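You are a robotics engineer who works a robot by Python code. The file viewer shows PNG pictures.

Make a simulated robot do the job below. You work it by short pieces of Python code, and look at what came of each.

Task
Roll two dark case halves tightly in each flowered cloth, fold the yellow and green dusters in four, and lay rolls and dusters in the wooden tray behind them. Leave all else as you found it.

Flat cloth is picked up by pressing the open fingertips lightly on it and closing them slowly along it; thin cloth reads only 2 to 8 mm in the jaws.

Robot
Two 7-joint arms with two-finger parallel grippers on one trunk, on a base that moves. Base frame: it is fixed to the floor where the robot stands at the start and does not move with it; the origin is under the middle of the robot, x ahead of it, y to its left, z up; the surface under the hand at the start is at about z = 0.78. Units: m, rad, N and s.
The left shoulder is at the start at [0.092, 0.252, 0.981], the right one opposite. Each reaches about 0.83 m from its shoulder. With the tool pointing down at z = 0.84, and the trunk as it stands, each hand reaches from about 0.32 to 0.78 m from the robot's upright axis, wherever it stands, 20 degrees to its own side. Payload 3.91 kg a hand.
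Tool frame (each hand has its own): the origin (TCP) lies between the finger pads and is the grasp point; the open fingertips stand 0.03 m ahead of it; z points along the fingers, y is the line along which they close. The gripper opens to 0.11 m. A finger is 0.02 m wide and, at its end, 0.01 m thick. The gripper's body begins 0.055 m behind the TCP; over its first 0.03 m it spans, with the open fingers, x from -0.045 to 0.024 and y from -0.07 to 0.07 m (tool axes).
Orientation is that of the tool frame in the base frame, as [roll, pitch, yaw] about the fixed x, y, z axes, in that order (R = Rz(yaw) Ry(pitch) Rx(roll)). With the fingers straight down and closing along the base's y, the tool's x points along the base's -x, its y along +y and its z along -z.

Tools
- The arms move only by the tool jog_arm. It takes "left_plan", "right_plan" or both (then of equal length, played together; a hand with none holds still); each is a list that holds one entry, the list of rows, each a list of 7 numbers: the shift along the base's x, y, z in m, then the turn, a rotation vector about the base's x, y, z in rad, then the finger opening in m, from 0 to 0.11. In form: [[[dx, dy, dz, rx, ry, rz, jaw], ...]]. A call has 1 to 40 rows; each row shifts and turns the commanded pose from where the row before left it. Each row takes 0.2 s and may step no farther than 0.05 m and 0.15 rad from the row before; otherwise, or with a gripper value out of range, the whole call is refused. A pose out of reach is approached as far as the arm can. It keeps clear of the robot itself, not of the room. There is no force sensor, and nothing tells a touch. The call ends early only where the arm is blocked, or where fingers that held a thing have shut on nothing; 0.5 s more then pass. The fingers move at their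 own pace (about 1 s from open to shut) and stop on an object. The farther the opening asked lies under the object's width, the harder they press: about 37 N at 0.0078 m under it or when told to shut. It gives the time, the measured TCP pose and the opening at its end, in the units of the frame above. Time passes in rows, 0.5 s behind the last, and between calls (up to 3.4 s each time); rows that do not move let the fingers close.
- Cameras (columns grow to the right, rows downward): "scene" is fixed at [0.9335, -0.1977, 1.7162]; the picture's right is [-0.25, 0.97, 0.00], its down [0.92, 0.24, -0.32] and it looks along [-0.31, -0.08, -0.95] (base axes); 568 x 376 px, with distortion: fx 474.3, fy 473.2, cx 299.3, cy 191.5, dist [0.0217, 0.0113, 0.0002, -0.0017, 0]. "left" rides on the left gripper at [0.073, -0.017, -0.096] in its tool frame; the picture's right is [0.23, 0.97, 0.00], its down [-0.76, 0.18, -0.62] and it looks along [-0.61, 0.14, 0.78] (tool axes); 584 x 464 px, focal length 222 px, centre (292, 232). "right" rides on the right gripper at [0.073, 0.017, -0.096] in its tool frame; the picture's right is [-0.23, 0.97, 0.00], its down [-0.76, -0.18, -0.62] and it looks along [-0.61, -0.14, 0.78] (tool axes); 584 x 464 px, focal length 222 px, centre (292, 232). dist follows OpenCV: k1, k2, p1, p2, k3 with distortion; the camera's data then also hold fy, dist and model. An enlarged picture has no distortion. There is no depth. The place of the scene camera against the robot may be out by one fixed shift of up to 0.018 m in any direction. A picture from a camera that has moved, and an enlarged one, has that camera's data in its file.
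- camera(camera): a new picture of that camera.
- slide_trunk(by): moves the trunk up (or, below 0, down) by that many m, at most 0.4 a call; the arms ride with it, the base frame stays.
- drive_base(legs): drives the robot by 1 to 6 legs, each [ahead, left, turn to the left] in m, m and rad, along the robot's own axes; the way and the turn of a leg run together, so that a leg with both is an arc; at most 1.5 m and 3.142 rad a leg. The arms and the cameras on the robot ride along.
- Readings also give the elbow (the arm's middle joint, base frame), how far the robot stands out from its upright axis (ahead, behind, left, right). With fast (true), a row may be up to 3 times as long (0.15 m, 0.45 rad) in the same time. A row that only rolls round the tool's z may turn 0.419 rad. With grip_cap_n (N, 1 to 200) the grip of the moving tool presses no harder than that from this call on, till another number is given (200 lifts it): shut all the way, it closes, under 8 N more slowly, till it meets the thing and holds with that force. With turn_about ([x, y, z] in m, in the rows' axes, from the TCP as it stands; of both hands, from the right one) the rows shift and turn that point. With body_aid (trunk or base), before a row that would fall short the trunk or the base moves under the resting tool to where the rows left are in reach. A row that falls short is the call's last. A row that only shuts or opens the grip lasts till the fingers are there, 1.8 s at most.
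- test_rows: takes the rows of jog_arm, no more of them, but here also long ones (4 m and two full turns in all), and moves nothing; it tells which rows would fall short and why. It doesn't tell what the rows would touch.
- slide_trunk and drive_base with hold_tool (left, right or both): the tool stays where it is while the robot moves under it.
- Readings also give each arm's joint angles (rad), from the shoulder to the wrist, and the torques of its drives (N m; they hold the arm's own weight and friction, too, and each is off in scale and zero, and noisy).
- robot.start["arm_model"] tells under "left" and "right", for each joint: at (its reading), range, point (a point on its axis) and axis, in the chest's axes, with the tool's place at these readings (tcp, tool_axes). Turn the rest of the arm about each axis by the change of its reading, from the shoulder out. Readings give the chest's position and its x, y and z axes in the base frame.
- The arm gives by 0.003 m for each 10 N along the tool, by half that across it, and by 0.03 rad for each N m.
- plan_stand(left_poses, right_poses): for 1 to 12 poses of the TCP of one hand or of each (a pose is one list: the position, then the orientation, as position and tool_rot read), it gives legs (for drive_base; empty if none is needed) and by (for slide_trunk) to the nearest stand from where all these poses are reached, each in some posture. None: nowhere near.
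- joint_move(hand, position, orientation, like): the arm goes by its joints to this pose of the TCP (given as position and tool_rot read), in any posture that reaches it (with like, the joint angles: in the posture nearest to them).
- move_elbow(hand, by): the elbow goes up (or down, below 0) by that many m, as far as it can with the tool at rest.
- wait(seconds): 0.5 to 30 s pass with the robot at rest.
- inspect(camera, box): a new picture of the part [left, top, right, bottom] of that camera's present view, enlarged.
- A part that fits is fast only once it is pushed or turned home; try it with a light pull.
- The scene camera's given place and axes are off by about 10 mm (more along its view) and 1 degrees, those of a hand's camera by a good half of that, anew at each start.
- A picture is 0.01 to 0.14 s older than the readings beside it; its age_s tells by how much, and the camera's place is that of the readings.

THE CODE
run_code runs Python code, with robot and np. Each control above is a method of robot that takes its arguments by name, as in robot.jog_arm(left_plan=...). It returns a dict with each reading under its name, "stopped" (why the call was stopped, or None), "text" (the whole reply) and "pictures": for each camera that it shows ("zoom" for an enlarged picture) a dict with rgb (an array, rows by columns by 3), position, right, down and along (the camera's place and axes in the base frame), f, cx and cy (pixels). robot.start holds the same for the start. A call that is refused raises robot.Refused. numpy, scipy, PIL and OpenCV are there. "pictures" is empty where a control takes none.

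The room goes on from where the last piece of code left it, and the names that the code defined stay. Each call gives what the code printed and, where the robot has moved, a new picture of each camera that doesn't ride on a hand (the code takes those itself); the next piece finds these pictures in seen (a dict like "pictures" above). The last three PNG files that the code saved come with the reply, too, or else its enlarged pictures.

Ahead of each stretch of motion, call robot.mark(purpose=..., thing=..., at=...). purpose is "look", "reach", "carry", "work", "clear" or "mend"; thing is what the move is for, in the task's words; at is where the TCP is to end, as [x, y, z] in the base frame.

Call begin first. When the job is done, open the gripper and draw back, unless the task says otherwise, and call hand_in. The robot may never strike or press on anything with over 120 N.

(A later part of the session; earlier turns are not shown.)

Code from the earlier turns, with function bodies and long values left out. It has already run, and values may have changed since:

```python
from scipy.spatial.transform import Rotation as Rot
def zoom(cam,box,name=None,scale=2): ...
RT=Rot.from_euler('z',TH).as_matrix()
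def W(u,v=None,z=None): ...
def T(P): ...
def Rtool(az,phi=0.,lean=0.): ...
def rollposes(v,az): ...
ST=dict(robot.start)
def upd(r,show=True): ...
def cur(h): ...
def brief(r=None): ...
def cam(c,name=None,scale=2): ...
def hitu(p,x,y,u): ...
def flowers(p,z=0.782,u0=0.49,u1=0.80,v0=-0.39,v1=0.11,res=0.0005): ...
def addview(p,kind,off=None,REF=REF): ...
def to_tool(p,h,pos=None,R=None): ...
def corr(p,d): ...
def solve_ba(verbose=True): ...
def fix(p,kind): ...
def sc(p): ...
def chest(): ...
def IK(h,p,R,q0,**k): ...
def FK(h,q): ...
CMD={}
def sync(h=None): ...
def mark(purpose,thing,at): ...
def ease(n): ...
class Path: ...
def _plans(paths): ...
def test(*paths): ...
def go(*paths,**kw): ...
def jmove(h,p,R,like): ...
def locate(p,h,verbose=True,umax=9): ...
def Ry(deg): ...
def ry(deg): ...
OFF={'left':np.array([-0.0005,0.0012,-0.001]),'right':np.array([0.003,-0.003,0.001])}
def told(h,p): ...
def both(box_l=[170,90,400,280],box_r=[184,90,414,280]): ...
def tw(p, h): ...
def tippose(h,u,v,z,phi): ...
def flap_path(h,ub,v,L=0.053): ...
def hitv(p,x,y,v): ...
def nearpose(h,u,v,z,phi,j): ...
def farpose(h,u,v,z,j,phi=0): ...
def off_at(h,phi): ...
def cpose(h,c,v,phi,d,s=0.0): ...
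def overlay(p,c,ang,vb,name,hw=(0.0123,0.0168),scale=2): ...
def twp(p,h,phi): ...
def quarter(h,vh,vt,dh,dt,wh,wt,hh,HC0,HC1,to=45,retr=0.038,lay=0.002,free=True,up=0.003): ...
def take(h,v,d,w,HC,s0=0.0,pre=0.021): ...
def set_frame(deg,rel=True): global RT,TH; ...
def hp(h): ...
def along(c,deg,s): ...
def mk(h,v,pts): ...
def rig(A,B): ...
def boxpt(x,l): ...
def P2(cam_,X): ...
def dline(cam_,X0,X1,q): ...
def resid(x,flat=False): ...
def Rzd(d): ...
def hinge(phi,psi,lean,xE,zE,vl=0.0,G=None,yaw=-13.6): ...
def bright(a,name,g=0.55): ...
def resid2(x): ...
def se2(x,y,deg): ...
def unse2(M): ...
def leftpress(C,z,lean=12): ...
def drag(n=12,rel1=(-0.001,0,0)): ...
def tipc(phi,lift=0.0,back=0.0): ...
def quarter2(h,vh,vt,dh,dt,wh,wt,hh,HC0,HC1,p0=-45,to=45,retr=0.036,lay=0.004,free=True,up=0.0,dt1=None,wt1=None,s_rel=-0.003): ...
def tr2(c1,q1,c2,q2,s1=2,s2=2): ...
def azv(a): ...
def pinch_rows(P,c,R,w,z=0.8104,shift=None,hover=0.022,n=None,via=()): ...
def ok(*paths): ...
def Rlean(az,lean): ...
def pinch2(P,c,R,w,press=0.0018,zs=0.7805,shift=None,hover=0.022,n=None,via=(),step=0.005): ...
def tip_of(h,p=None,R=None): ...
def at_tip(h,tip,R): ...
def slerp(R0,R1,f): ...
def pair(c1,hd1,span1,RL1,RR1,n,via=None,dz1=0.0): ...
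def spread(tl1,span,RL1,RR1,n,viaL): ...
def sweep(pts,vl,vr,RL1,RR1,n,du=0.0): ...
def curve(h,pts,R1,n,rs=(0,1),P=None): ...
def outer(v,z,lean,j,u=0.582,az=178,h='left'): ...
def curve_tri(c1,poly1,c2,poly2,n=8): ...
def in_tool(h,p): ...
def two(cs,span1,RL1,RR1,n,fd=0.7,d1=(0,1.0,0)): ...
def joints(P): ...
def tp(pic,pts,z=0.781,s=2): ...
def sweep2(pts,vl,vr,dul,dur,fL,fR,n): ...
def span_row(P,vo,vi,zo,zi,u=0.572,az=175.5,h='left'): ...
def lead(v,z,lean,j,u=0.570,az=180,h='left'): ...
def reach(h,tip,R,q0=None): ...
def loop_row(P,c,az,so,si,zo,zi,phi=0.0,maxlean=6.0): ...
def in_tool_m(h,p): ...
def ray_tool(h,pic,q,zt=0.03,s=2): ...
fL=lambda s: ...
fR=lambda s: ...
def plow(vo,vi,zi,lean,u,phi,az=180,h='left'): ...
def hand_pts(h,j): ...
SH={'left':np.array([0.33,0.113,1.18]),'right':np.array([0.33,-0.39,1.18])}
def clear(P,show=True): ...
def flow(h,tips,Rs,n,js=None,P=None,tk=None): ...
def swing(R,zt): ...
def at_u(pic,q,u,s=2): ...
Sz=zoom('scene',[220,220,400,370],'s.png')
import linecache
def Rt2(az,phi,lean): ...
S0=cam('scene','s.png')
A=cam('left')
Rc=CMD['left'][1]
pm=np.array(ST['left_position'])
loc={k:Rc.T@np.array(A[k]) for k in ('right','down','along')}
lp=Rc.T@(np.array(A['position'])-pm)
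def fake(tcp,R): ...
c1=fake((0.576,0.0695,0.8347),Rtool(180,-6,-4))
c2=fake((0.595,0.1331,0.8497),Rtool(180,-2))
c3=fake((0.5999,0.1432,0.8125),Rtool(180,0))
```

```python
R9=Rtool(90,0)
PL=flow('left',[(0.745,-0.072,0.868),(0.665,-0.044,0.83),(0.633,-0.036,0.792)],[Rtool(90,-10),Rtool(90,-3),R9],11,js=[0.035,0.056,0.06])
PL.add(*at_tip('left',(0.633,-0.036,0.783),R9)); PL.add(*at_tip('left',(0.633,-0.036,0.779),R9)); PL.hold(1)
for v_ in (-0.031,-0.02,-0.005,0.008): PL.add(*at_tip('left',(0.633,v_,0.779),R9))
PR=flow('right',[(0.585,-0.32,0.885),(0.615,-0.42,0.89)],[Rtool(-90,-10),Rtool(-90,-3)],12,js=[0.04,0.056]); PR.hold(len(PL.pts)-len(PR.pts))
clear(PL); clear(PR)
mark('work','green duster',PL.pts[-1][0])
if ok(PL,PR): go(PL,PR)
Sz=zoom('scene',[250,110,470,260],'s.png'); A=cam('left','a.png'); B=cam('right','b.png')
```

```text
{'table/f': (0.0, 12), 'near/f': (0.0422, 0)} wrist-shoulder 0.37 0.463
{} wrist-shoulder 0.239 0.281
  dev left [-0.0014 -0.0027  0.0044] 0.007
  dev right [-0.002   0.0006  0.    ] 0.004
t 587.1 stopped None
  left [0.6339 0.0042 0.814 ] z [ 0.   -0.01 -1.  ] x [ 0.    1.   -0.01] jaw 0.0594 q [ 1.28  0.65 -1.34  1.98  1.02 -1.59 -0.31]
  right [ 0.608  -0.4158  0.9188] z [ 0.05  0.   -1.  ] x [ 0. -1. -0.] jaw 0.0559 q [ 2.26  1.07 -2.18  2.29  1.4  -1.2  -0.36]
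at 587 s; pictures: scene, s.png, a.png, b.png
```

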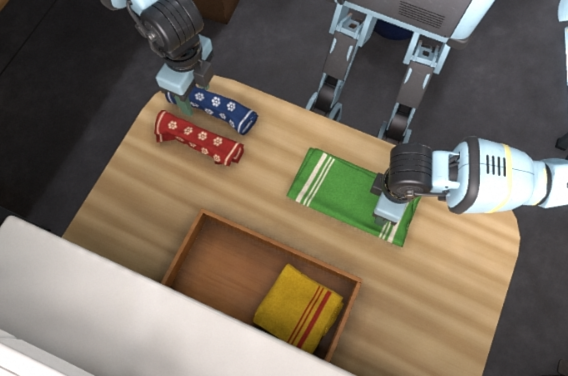

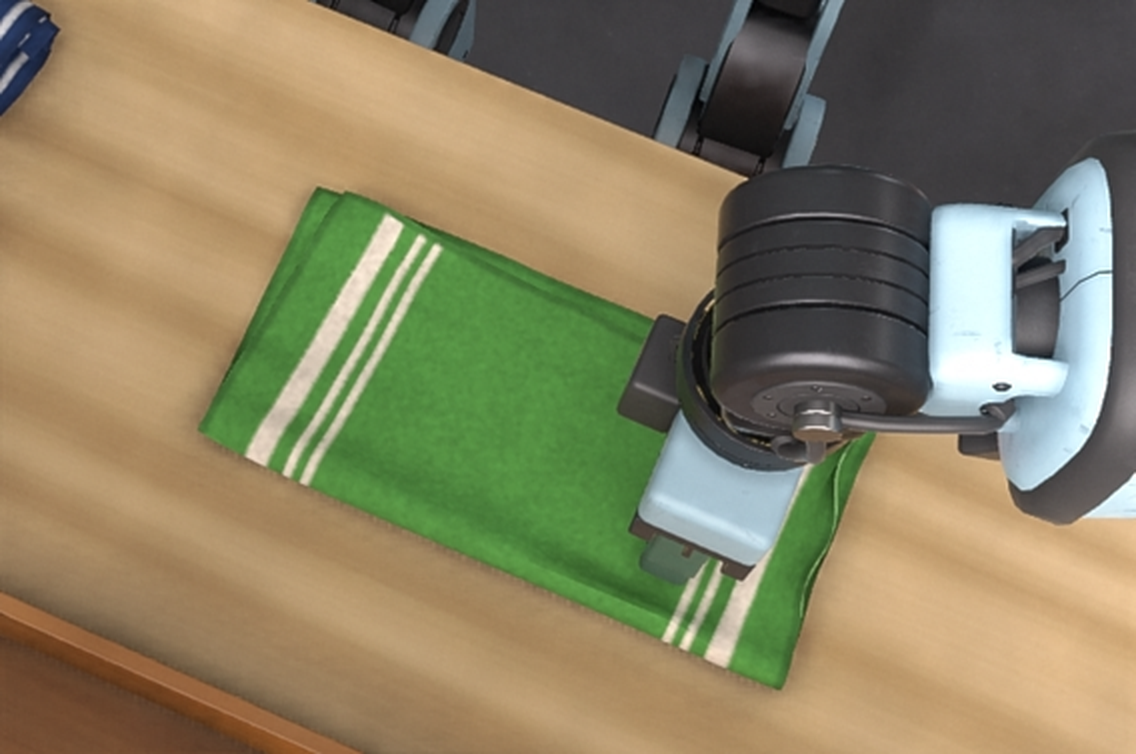

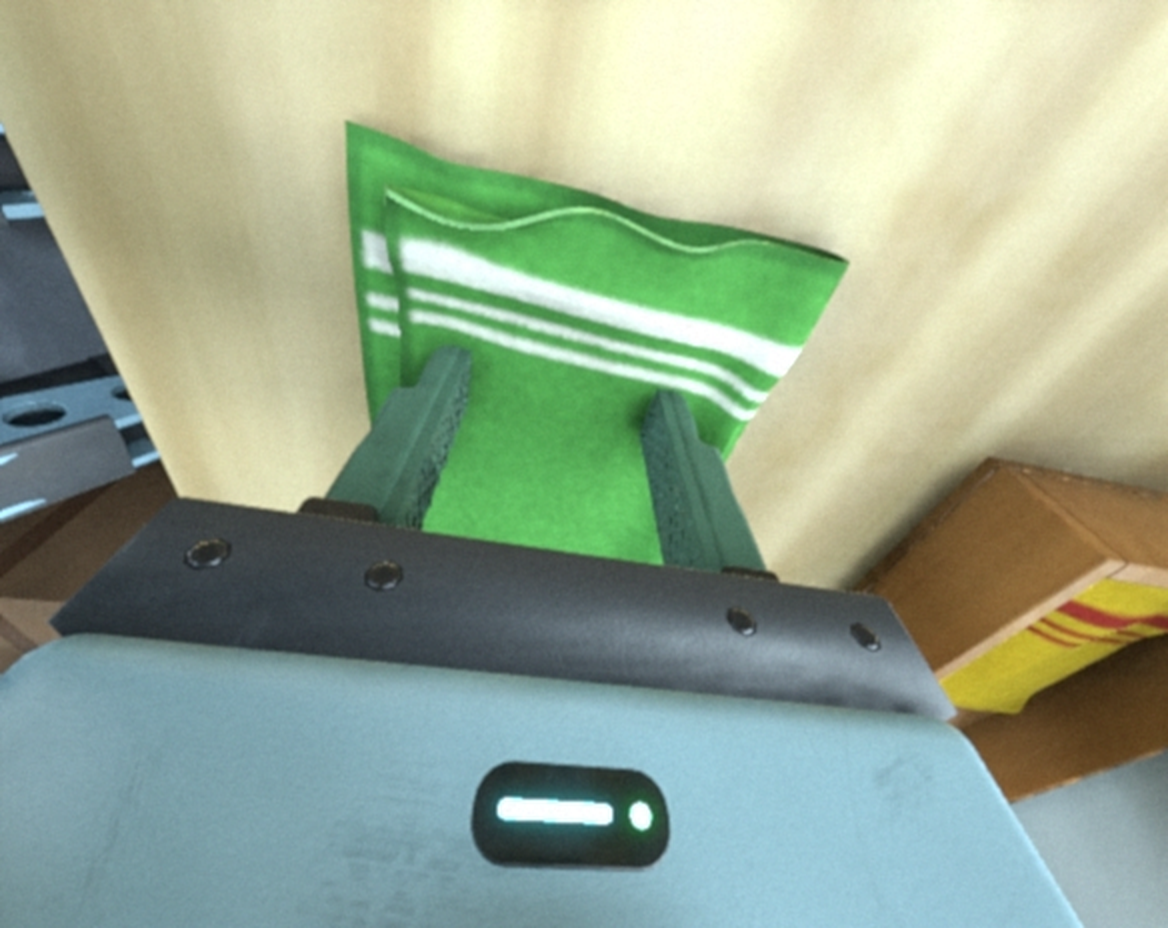

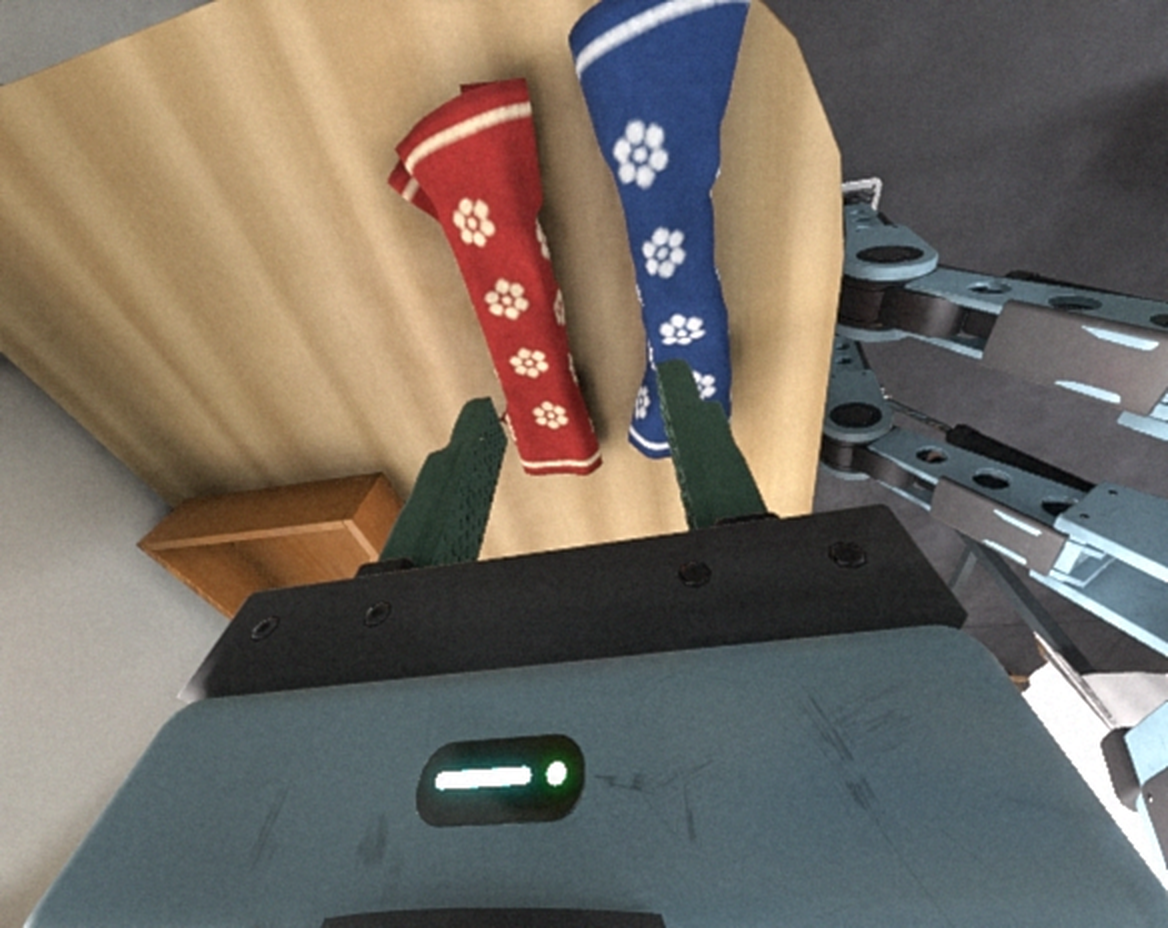

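```python
e=tp(A,[(347,121),(580,190),(848,262)],0.7815); f=tp(A,[(470,351),(661,390)],0.783); print(e,f,tp(A,[(590,209)],0.785))
lead_=e[1,1]-f[:,1].mean()+0.010; print('edge ahead of finger centre',lead_)
v_end=0.28+0.034-lead_+0.003; print(v_end)
PL=Path('left'); v0=0.008
for f_ in ease(15): PL.add(*at_tip('left',(0.633+0.006*f_,v0+(v_end-v0)*f_,0.7800),R9))
mark('work','green duster',PL.pts[-1][0])
if v_end<0.266 and ok(PL): go(PL)
Sz=zoom('scene',[360,150,568,300],'s.png'); A=cam('left','a.png')
```

```text
[[0.5646 0.0629 0.7815]
 [0.6194 0.0618 0.7815]
 [0.6937 0.0619 0.7815]] [[0.596  0.0136 0.783 ]
 [0.6569 0.014  0.783 ]] [[0.6226 0.0589 0.785 ]]
edge ahead of finger centre 0.058
0.25900000000000006
  dev left [-0.0018 -0.0021  0.0025] 0.004
t 590.5 stopped None
  left [0.6394 0.2558 0.8131] z [-0. -0. -1.] x [ 0.  1. -0.] jaw 0.0594 q [ 1.21  1.25 -1.24  1.91  1.23 -1.29 -0.89]
  right [ 0.6082 -0.416   0.9189] z [ 0.05  0.   -1.  ] x [ 0. -1. -0.] jaw 0.0559 q [ 2.26  1.07 -2.18  2.29  1.4  -1.2  -0.36]
at 591 s; pictures: scene, s.png, a.png
```

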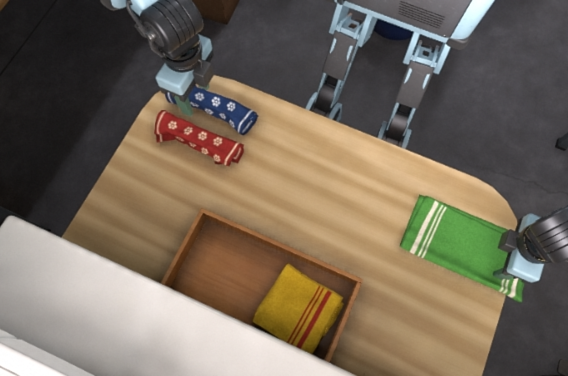

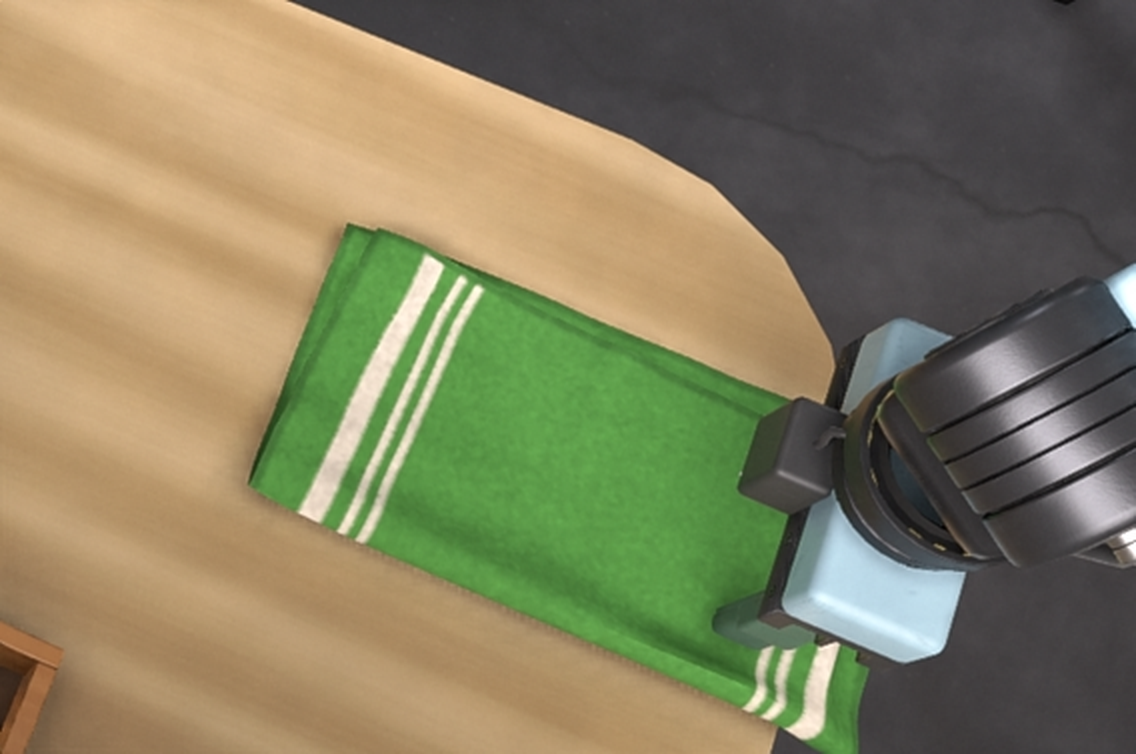

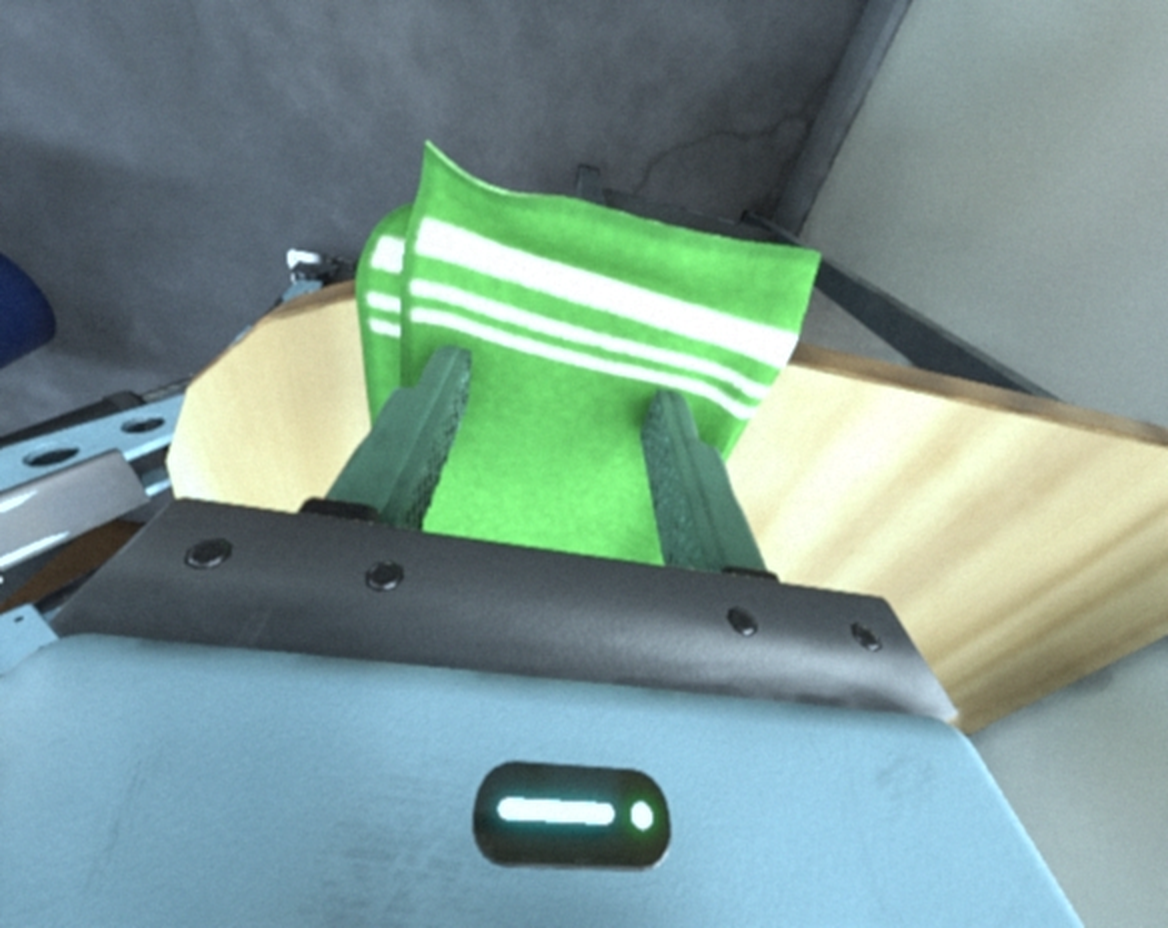

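```python
print('table edge (left cam)',tp(A,[(800,348),(1060,402),(1160,428),(350,283),(265,318)],0.7795),'finger',tp(A,[(470,351),(661,390)],0.7825),tip_of('left'),cur('left')[0])
print('scene edge',tp(Sz,[(776,730),(835,360)],0.7795),'strip right end',tp(Sz,[(347,224),(378,229),(249,484)],0.782))
Rpre=Rt2(180,-28,80)
P=flow('left',[(0.638,0.266,0.803),(0.625,0.305,0.845),(0.606,0.345,0.832),(0.606,0.338,0.778)],[slerp(R9,Rpre,0.04),slerp(R9,Rpre,0.42),slerp(R9,Rpre,0.8),Rpre],22,js=[0.06,0.05,0.05,0.06])
clear(P); print(ok(P))
for a,b in list(zip(P.pts,joints(P)))[::2]:
    X,nf=hand_pts('left',a[2]); X=X@(RT.T@a[1]).T+a[0]+OFF['left']; m=(X[:,0]>0.555)&(X[:,1]<0.322)
    print(np.round(tip_of('left',a[0],a[1]),3),np.round(a[0]-(RT.T@a[1])[:,2]*0.19,3),b[0],round(X[m,2].min(),3) if m.any() else None)
```

```text
table edge (left cam) [[0.7    0.2882 0.7795]
 [0.7949 0.2908 0.7795]
 [0.8382 0.2901 0.7795]
 [0.5666 0.2769 0.7795]
 [0.5411 0.2607 0.7795]] finger [[0.6014 0.2655 0.7825]
 [0.6622 0.266  0.7825]] [0.639 0.259 0.78 ] [0.6394 0.2558 0.8131]
scene edge [[0.6953 0.2834 0.7795]
 [0.5421 0.2632 0.7795]] strip right end [[0.5695 0.0623 0.782 ]
 [0.5663 0.0747 0.782 ]
 [0.6888 0.0634 0.782 ]]
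{'table/f': (0.0155, 0)} wrist-shoulder 0.389 0.582
True
[0.638 0.264 0.796] [0.645 0.272 1.017] [ 1.24  1.27 -1.23  1.89  1.31 -1.3  -0.91] 0.795
[0.637 0.274 0.825] [0.653 0.304 1.043] [ 1.28  1.33 -1.2   1.85  1.5  -1.32 -0.93] 0.821
[0.634 0.283 0.843] [0.658 0.341 1.054] [ 1.26  1.36 -1.14  1.77  1.68 -1.34 -0.95] 0.834
[0.631 0.292 0.848] [0.659 0.383 1.046] [ 1.14  1.37 -1.03  1.66  1.86 -1.35 -0.96] 0.834
[0.627 0.302 0.846] [0.651 0.427 1.025] [ 0.89  1.35 -0.77  1.53  2.02 -1.39 -0.96] 0.831
[0.621 0.315 0.845] [0.635 0.47  1.   ] [ 0.56  1.25 -0.35  1.4   2.07 -1.51 -0.9 ] 0.855
[0.614 0.329 0.846] [0.611 0.507 0.975] [ 0.42  1.16 -0.12  1.28  2.12 -1.61 -0.81] 0.859
[0.609 0.34  0.843] [0.584 0.533 0.945] [ 0.34  1.06  0.03  1.18  2.16 -1.67 -0.72] None
[0.606 0.345 0.83 ] [0.557 0.544 0.908] [ 0.31  0.95  0.16  1.1   2.16 -1.7  -0.61] None
[0.605 0.344 0.81 ] [0.533 0.542 0.867] [ 0.29  0.84  0.25  1.03  2.14 -1.71 -0.53] None
[0.606 0.34  0.788] [0.514 0.533 0.829] [ 0.3   0.74  0.33  0.98  2.11 -1.7  -0.46] None
at 591 s; pictures: scene
```

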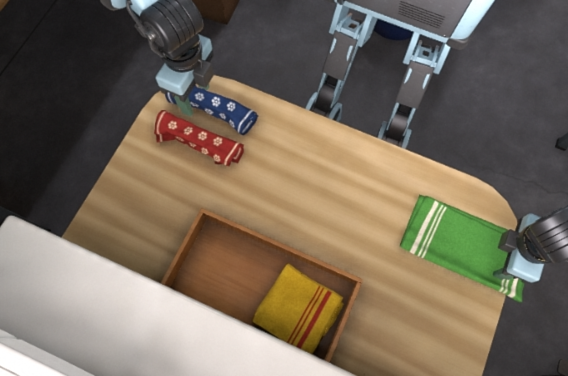

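```python
mark('reach','green duster',P.pts[-1][0])
if ok(P): go(P)
Sz=zoom('scene',[450,200,568,320],'s.png'); A=cam('left','a.png')
```

```text
dev left [-0.0016 -0.0002  0.0005] 0.004
t 595.7 stopped None
  left [0.5926 0.3627 0.7837] z [ 0.47 -0.87 -0.15] x [-0.88 -0.46 -0.08] jaw 0.0603 q [ 0.29  1.07 -0.39  0.97  2.85 -1.44 -0.75]
  right [ 0.6081 -0.4158  0.9181] z [ 0.05  0.   -1.  ] x [ 0. -1. -0.] jaw 0.0559 q [ 2.26  1.07 -2.18  2.29  1.4  -1.2  -0.36]
at 596 s; pictures: scene, s.png, a.png
```

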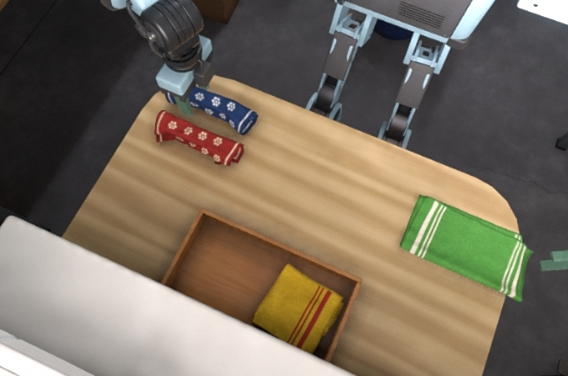

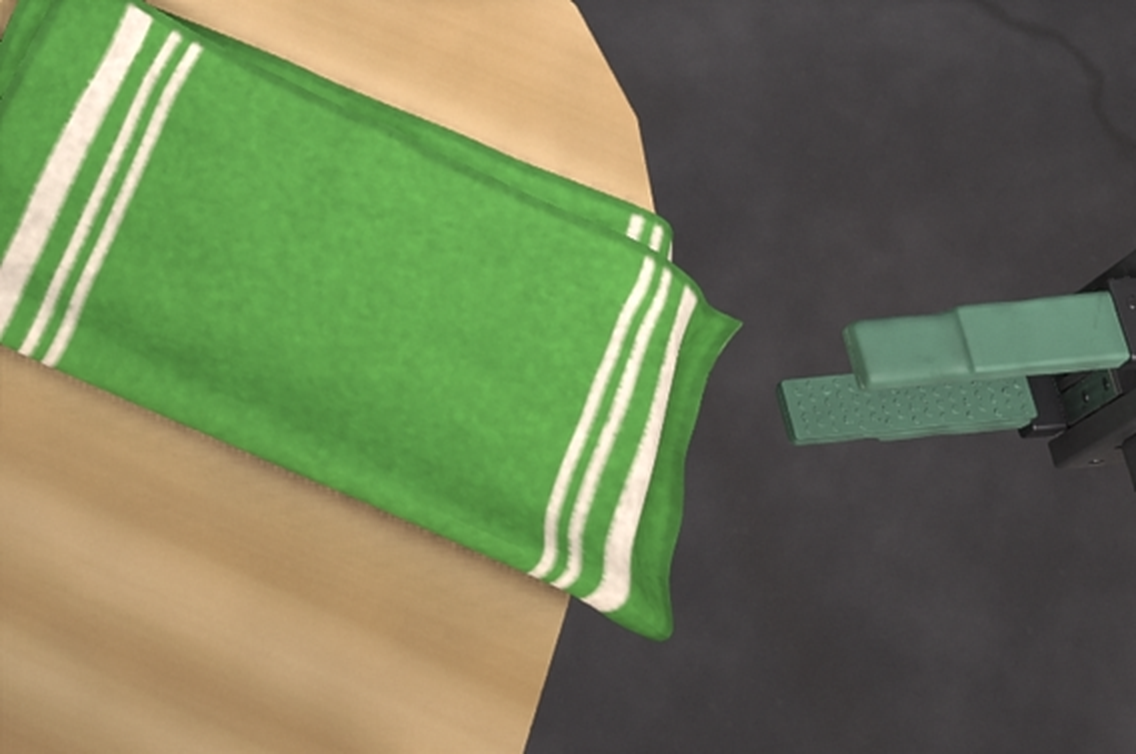

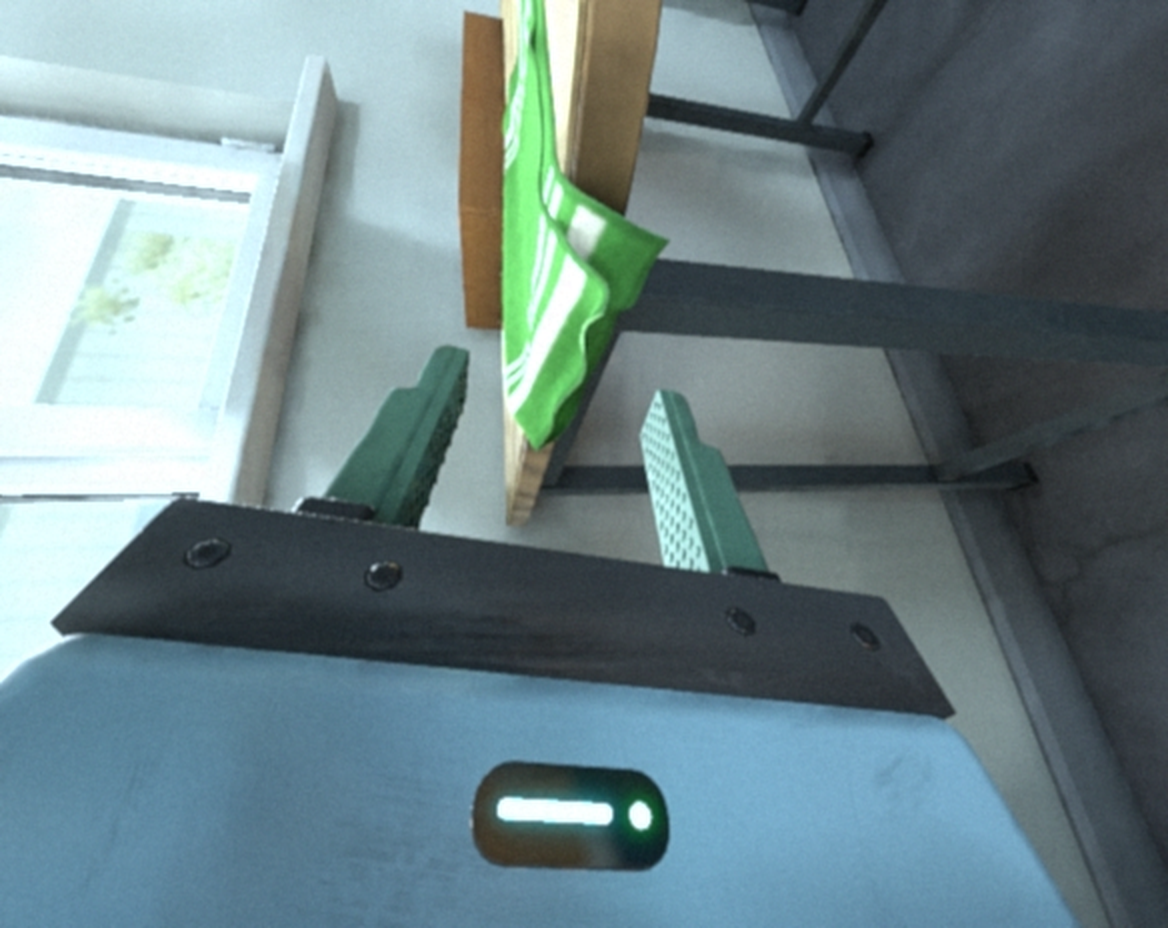

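```python
Az=zoom('left',[215,70,355,240],'a.png'); bright(Az,'a.png',0.9)
print('fingers',tr2(A,(660,390),Sz,(778,383)),tr2(A,(468,350),Sz,(843,331)),tip_of('left'))
print('upper near corner',tr2(A,(606,290),Sz,(742,323)),'far corner',tr2(A,(537,447),Sz,(665,639)))
print('table edge scene',tp(Sz,[(570,597),(525,750),(656,212)],0.7795))
```

```text
fingers (array([0.5953, 0.3353, 0.7571]), [0.002, 0.002]) (array([0.5936, 0.3264, 0.8161]), [0.002, 0.002]) [0.606 0.338 0.778]
upper near corner (array([0.586 , 0.3101, 0.7753]), [0.0012, 0.0012]) far corner (array([0.6962, 0.3121, 0.7855]), [0.0003, 0.0003])
table edge scene [[0.6941 0.2838 0.7795]
 [0.7441 0.2843 0.7795]
 [0.5645 0.2745 0.7795]]
at 596 s; pictures: a.png
```

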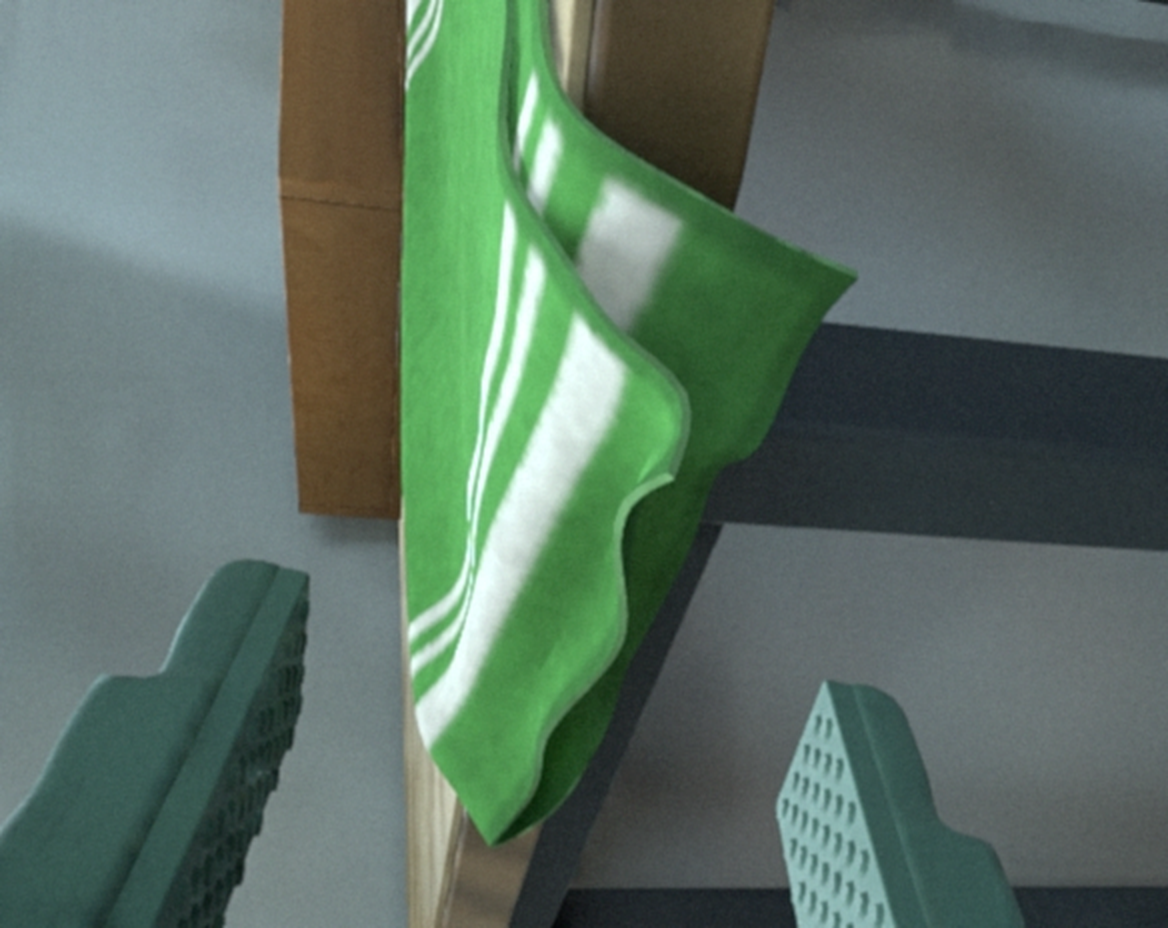

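```python
def at_ax(pic,q,ax,val,s=2):
    d=np.array(pic['along'])+np.array(pic['right'])*(q[0]/s-pic['cx'])/pic['f']+np.array(pic['down'])*(q[1]/s-pic['cy'])/pic['f']
    o=np.array(T(pic['position'])); d=np.array(T(d)); return np.round(o+d*(val-o[ax])/d[ax],4)
print('cam',np.round(T(Az['position']),3))
for q in ((857,275),(760,450),(722,470),(690,560),(640,650),(590,770),(495,845)):
    print(q,[at_ax(Az,q,1,v_)[[0,2]] for v_ in (0.285,0.293,0.301,0.309)])
for r in curve_tri(Sz,[(742,323),(712,370),(690,440),(682,520),(672,580),(665,639)],Az,[(672,478),(630,510),(620,560),(625,640),(560,710),(535,790),(495,845)]): print('upper hem',r)
print('table side: top',at_ax(Az,(588,90),0,0.562),'bottom',at_ax(Az,(738,200),0,0.566),' far bottom',at_ax(Az,(530,860),1,0.284),'frame',at_ax(Az,(720,528),1,0.26),at_ax(Az,(570,885),1,0.26))
print('leg',at_ax(Az,(820,325),1,0.26),at_ax(Az,(720,522),1,0.26),at_ax(Az,(820,325),1,0.24),at_ax(Az,(720,522),1,0.24))
print('pad corner',tr2(Az,(828,682),Sz,(778,383)),tr2(Az,(778,808),Sz,(795,443)))
X,nf=hand_pts('left',0.06); Rt=RT.T@CMD['left'][1]; print('told pad corners',[np.round(cur('left')[0]+OFF['left']+Rt@np.array([x,0.03,0.03]),4) for x in (0.01,-0.01)])
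```

```text
cam [0.483 0.409 0.809]
(857, 275) [array([0.5852, 0.7507]), array([0.5786, 0.7545]), array([0.5721, 0.7582]), array([0.5655, 0.762 ])]
(760, 450) [array([0.6166, 0.7535]), array([0.608 , 0.7571]), array([0.5994, 0.7606]), array([0.5908, 0.7642])]
(722, 470) [array([0.6214, 0.758 ]), array([0.6125, 0.7612]), array([0.6036, 0.7645]), array([0.5948, 0.7678])]
(690, 560) [array([0.6432, 0.7574]), array([0.6329, 0.7607]), array([0.6226, 0.764 ]), array([0.6123, 0.7673])]
(640, 650) [array([0.6706, 0.76  ]), array([0.6586, 0.7632]), array([0.6465, 0.7663]), array([0.6345, 0.7695])]
(590, 770) [array([0.7192, 0.761 ]), array([0.704 , 0.7641]), array([0.6888, 0.7672]), array([0.6736, 0.7703])]
(495, 845) [array([0.7613, 0.7779]), array([0.7434, 0.7799]), array([0.7255, 0.7819]), array([0.7076, 0.7839])]
upper hem (array([0.5887, 0.3128, 0.7756]), [0.0026, 0.0026])
upper hem (array([0.6058, 0.306 , 0.776 ]), [0.0, 0.0])
upper hem (array([0.6293, 0.3068, 0.773 ]), [0.0, 0.0])
upper hem (array([0.6568, 0.3091, 0.779 ]), [0.0, 0.0])
upper hem (array([0.6762, 0.311 , 0.7798]), [0.0001, 0.0001])
upper hem (array([0.6957, 0.3124, 0.7841]), [0.0, 0.0])
table side: top [0.562  0.2928 0.7892] bottom [0.566  0.3    0.7734]  far bottom [0.7726 0.284  0.7676] frame [0.665  0.26   0.7437] [0.8481 0.26   0.7438]
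leg [0.6154 0.26   0.7413] [0.6633 0.26   0.7441] [0.6331 0.24   0.7322] [0.6874 0.24   0.7355]
pad corner (array([0.5953, 0.3353, 0.7571]), [0.0021, 0.0021]) (array([0.6121, 0.3442, 0.7588]), [0.0013, 0.0013])
told pad corners [array([0.5955, 0.3384, 0.7481]), array([0.6132, 0.3476, 0.7498])]
at 596 s; pictures: none, as the robot has not moved
```

```python
c4=fake((0.6394,0.2558,0.8131),Rtool(90,0))
print('near-left foot',tp(c4,[(578,167),(599,167)],0.0),'far-left foot',tp(c4,[(745,212),(762,214)],0.0))
print('far-left foot now',tp(A,[(1030,485),(1022,465)],0.0), tr2(c4,(745,212),A,(1032,485)))
for v_ in (0.26,0.245,0.23): print(v_,'near leg edges',at_ax(A,(1100,297),1,v_),at_ax(A,(1100,360),1,v_),'far leg',at_ax(A,(700,490),1,v_))
```

```text
near-left foot [[0.629  0.2512 0.    ]
 [0.6639 0.2593 0.    ]] far-left foot [[0.9371 0.2533 0.    ]
 [0.9685 0.2573 0.    ]]
far-left foot now [[0.9762 0.2284 0.    ]
 [0.9747 0.1959 0.    ]] (array([0.8847, 0.264 , 0.1486]), [0.0019, 0.0019])
0.26 near leg edges [0.6064 0.26   0.5004] [0.6534 0.26   0.4211] far leg [0.9176 0.26   0.5795]
0.245 near leg edges [0.6188 0.245  0.4694] [0.6704 0.245  0.3821] far leg [0.9612 0.245  0.5565]
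0.23 near leg edges [0.6312 0.23   0.4385] [0.6875 0.23   0.3432] far leg [1.0049 0.23   0.5335]
at 596 s; pictures: none, as the robot has not moved
```

```python
Rg=Rt2(180,-24,90)
P=flow('left',[(0.617,0.318,0.770),(0.634,0.280,0.768)],[Rt2(180,-26,86),Rg],7,js=[0.056,0.054])
mark('reach','green duster',P.pts[-1][0])
if ok(P): go(P)
print(cur('left')[0]+OFF['left']+(RT.T@Rg)[:,2]*0.03)
Az=zoom('left',[215,70,385,260],'a.png'); bright(Az,'a.png',0.8); Sz=zoom('scene',[470,215,568,315],'s.png')
```

```text
dev left [-0.0016 -0.0001  0.0011] 0.006
t 597.5 stopped None
  left [0.6225 0.3062 0.7697] z [ 0.4  -0.91 -0.  ] x [-0.91 -0.4  -0.  ] jaw 0.0543 q [ 0.43  0.82 -0.24  0.85  2.59 -1.59 -0.58]
  right [ 0.6083 -0.4157  0.9185] z [ 0.05  0.   -1.  ] x [ 0. -1. -0.] jaw 0.0559 q [ 2.25  1.07 -2.18  2.29  1.4  -1.2  -0.36]
[0.6324 0.2799 0.7691]
at 597 s; pictures: scene, a.png, s.png
```

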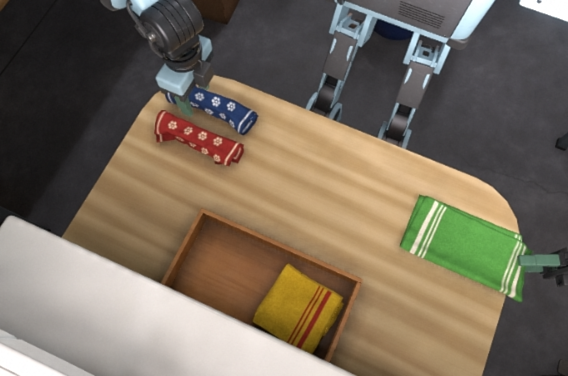

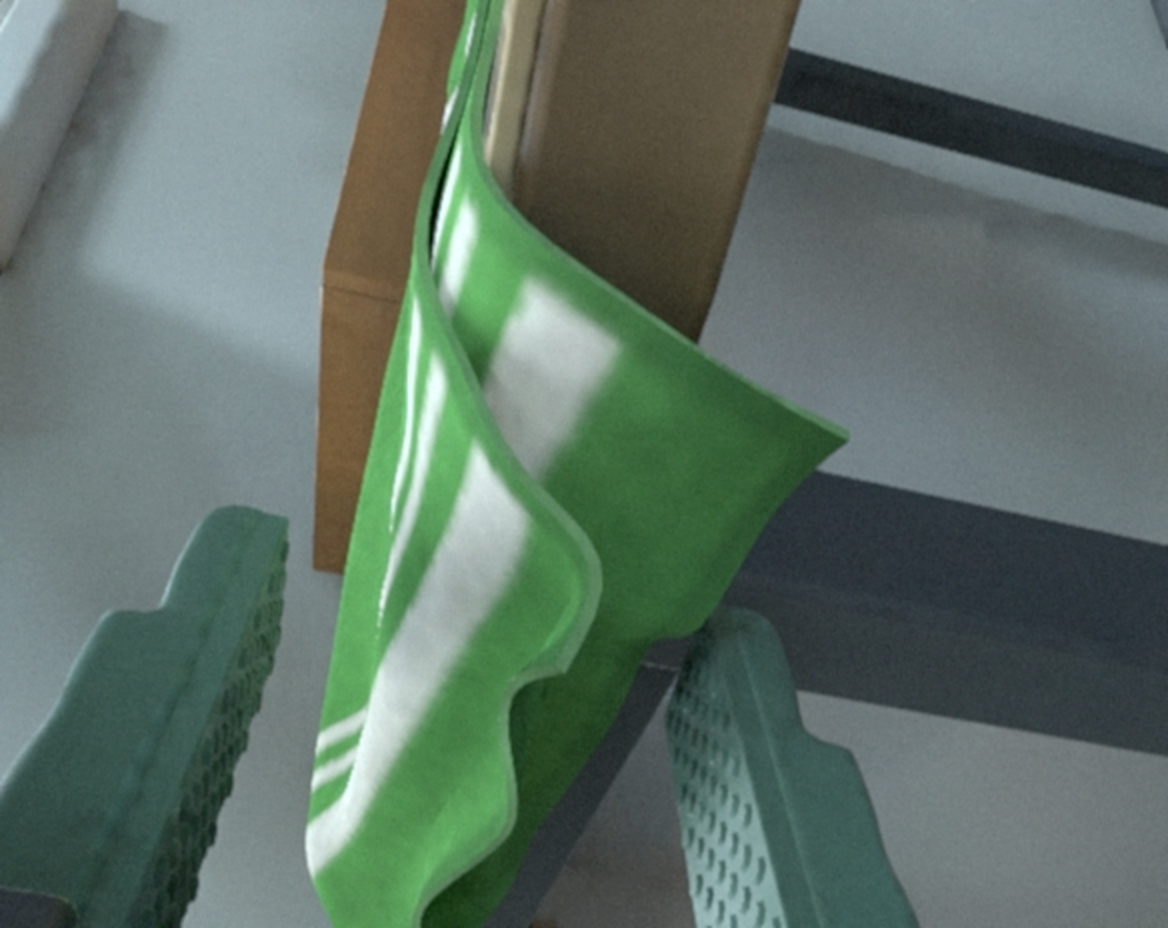

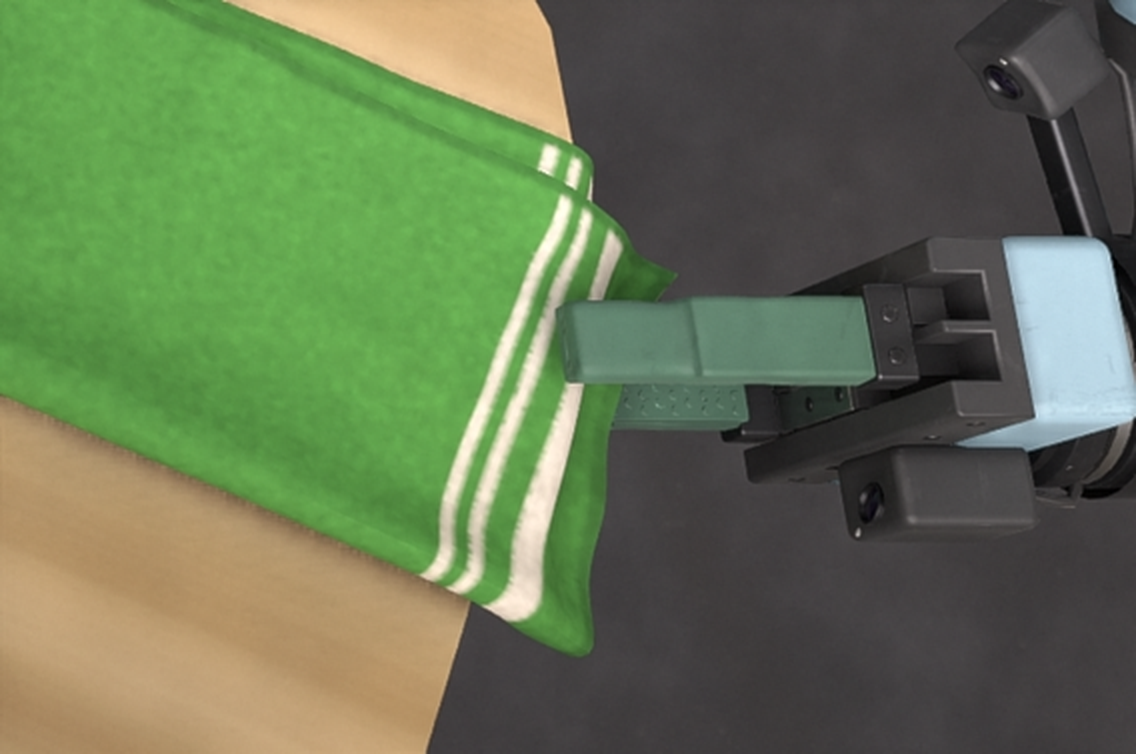

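```python
print('near corner',tr2(A,(667,242),Az,(848,437)),'kink',tr2(A,(632,307),Az,(690,635)),tr2(A,(619,314),Az,(652,643)))
print('pad corner in Az',at_ax(Az,(716,608),1,0.276),'told',[np.round(cur('left')[0]+OFF['left']+(RT.T@Rg)@np.array([x,0.027,0.03]),4) for x in (0.01,-0.01)])
for q in ((652,643),(615,720),(570,785),(530,860)): print(q,[at_ax(Az,q,1,v_)[[0,2]] for v_ in (0.284,0.290,0.296,0.302)])
print('upper tip scene',tp(Sz,[(557,310),(566,380)],0.7965),'edge',tp(Sz,[(470,603),(428,750)],0.7795))
print('underside edge',[at_ax(Az,(700,340),0,u_) for u_ in (0.565,0.57,0.575,0.58)],'top',[at_ax(Az,(517,190),0,u_) for u_ in (0.565,0.575)])
```

```text
near corner (array([0.5949, 0.274 , 0.746 ]), [0.0007, 0.0007]) kink (array([0.6068, 0.2951, 0.7587]), [0.0002, 0.0002]) (array([0.6204, 0.2868, 0.7591]), [0.0002, 0.0002])
pad corner in Az [0.625  0.276  0.7494] told [array([0.6233, 0.2758, 0.7421]), array([0.6416, 0.284 , 0.7421])]
(652, 643) [array([0.6244, 0.7579]), array([0.6164, 0.76  ]), array([0.6085, 0.7622]), array([0.6005, 0.7643])]
(615, 720) [array([0.6434, 0.7575]), array([0.634 , 0.7597]), array([0.6247, 0.7619]), array([0.6153, 0.764 ])]
(570, 785) [array([0.6643, 0.7591]), array([0.6534, 0.7612]), array([0.6425, 0.7632]), array([0.6315, 0.7653])]
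(530, 860) [array([0.6947, 0.7595]), array([0.6815, 0.7616]), array([0.6684, 0.7636]), array([0.6552, 0.7656])]
upper tip scene [[0.6169 0.2772 0.7965]
 [0.6337 0.2843 0.7965]] edge [[0.6939 0.2836 0.7795]
 [0.734  0.2843 0.7795]]
underside edge [array([0.565 , 0.3035, 0.7717]), array([0.57  , 0.2971, 0.7701]), array([0.575 , 0.2907, 0.7685]), array([0.58  , 0.2842, 0.7669])] top [array([0.565 , 0.2929, 0.7852]), array([0.575 , 0.2778, 0.7849])]
at 597 s; pictures: none, as the robot has not moved
```

```python
P=Path('left')
for v_,z_ in ((0.2735,0.744),(0.2735,0.751),(0.2745,0.7545),(0.281,0.7555),(0.2885,0.7565),(0.2925,0.762),(0.296,0.769),(0.298,0.776),(0.296,0.7785),(0.2905,0.779)):
    P.add(*at_tip('left',(0.636,v_,z_+0.026),Rg),j=0.054)
mark('reach','green duster',P.pts[-1][0])
if ok(P): go(P)
print(cur('left')[0]+OFF['left']+(RT.T@Rg)[:,2]*0.03)
Az=zoom('left',[235,100,405,290],'a.png'); bright(Az,'a.png',0.8); Sz=zoom('scene',[470,215,568,315],'s.png')
```

```text
dev left [-0.002  -0.0004  0.001 ] 0.005
t 599.8 stopped None
  left [0.6241 0.3164 0.8066] z [ 0.4  -0.91 -0.  ] x [-0.91 -0.4  -0.  ] jaw 0.0543 q [ 0.34  0.83 -0.04  1.    2.52 -1.57 -0.45]
  right [ 0.6082 -0.4158  0.9185] z [ 0.05  0.   -1.  ] x [ 0. -1. -0.] jaw 0.0559 q [ 2.26  1.07 -2.18  2.29  1.4  -1.2  -0.36]
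[0.634  0.2901 0.806 ]
at 600 s; pictures: scene, a.png, s.png
```

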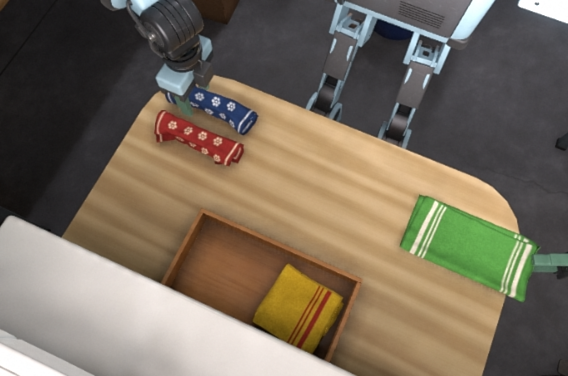

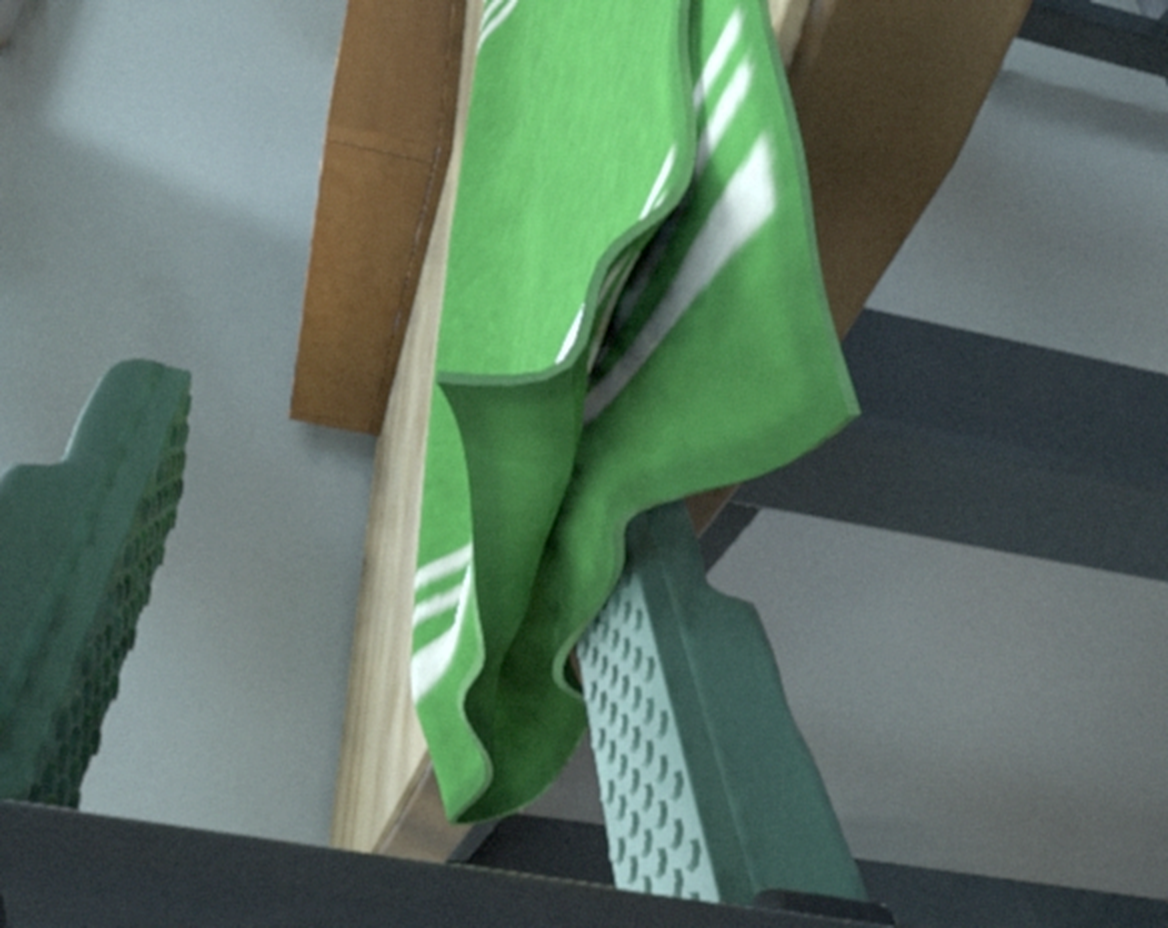

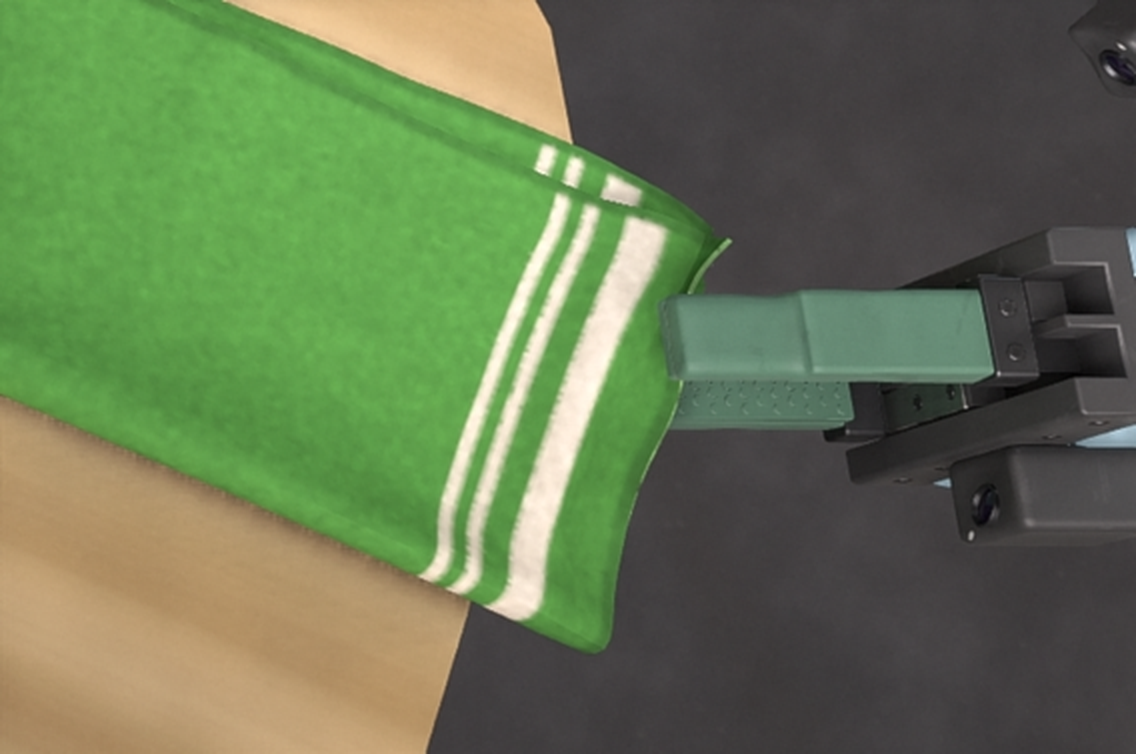

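```python
P=Path('left')
for j_ in (0.044,0.034,0.025,0.017): P.add(*at_tip('left',(0.636,0.290,0.7785+j_/2),Rg),j=j_)
P.add(*at_tip('left',(0.636,0.290,0.7835),Rg),j=0.010); P.add(*at_tip('left',(0.636,0.290,0.7815),Rg),j=0.0); P.jaw(0.0); P.hold(1)
mark('reach','green duster',P.pts[-1][0])
if ok(P): go(P,grip_cap_n=25)
Az=zoom('left',[215,100,385,290],'a.png'); bright(Az,'a.png',0.8); Sz=zoom('scene',[470,215,568,315],'s.png')
```

```text
dev left [-0.0014 -0.0008  0.0014] 0.005
t 601.7 stopped None
  left [0.6247 0.3155 0.7835] z [ 0.4  -0.91 -0.  ] x [-0.91 -0.4  -0.  ] jaw 0.0028 q [ 0.41  0.79 -0.08  0.87  2.48 -1.63 -0.5 ]
  right [ 0.6083 -0.4157  0.9185] z [ 0.05  0.   -1.  ] x [ 0. -1. -0.] jaw 0.0559 q [ 2.26  1.07 -2.18  2.29  1.4  -1.2  -0.36]
at 602 s; pictures: scene, a.png, s.png
```

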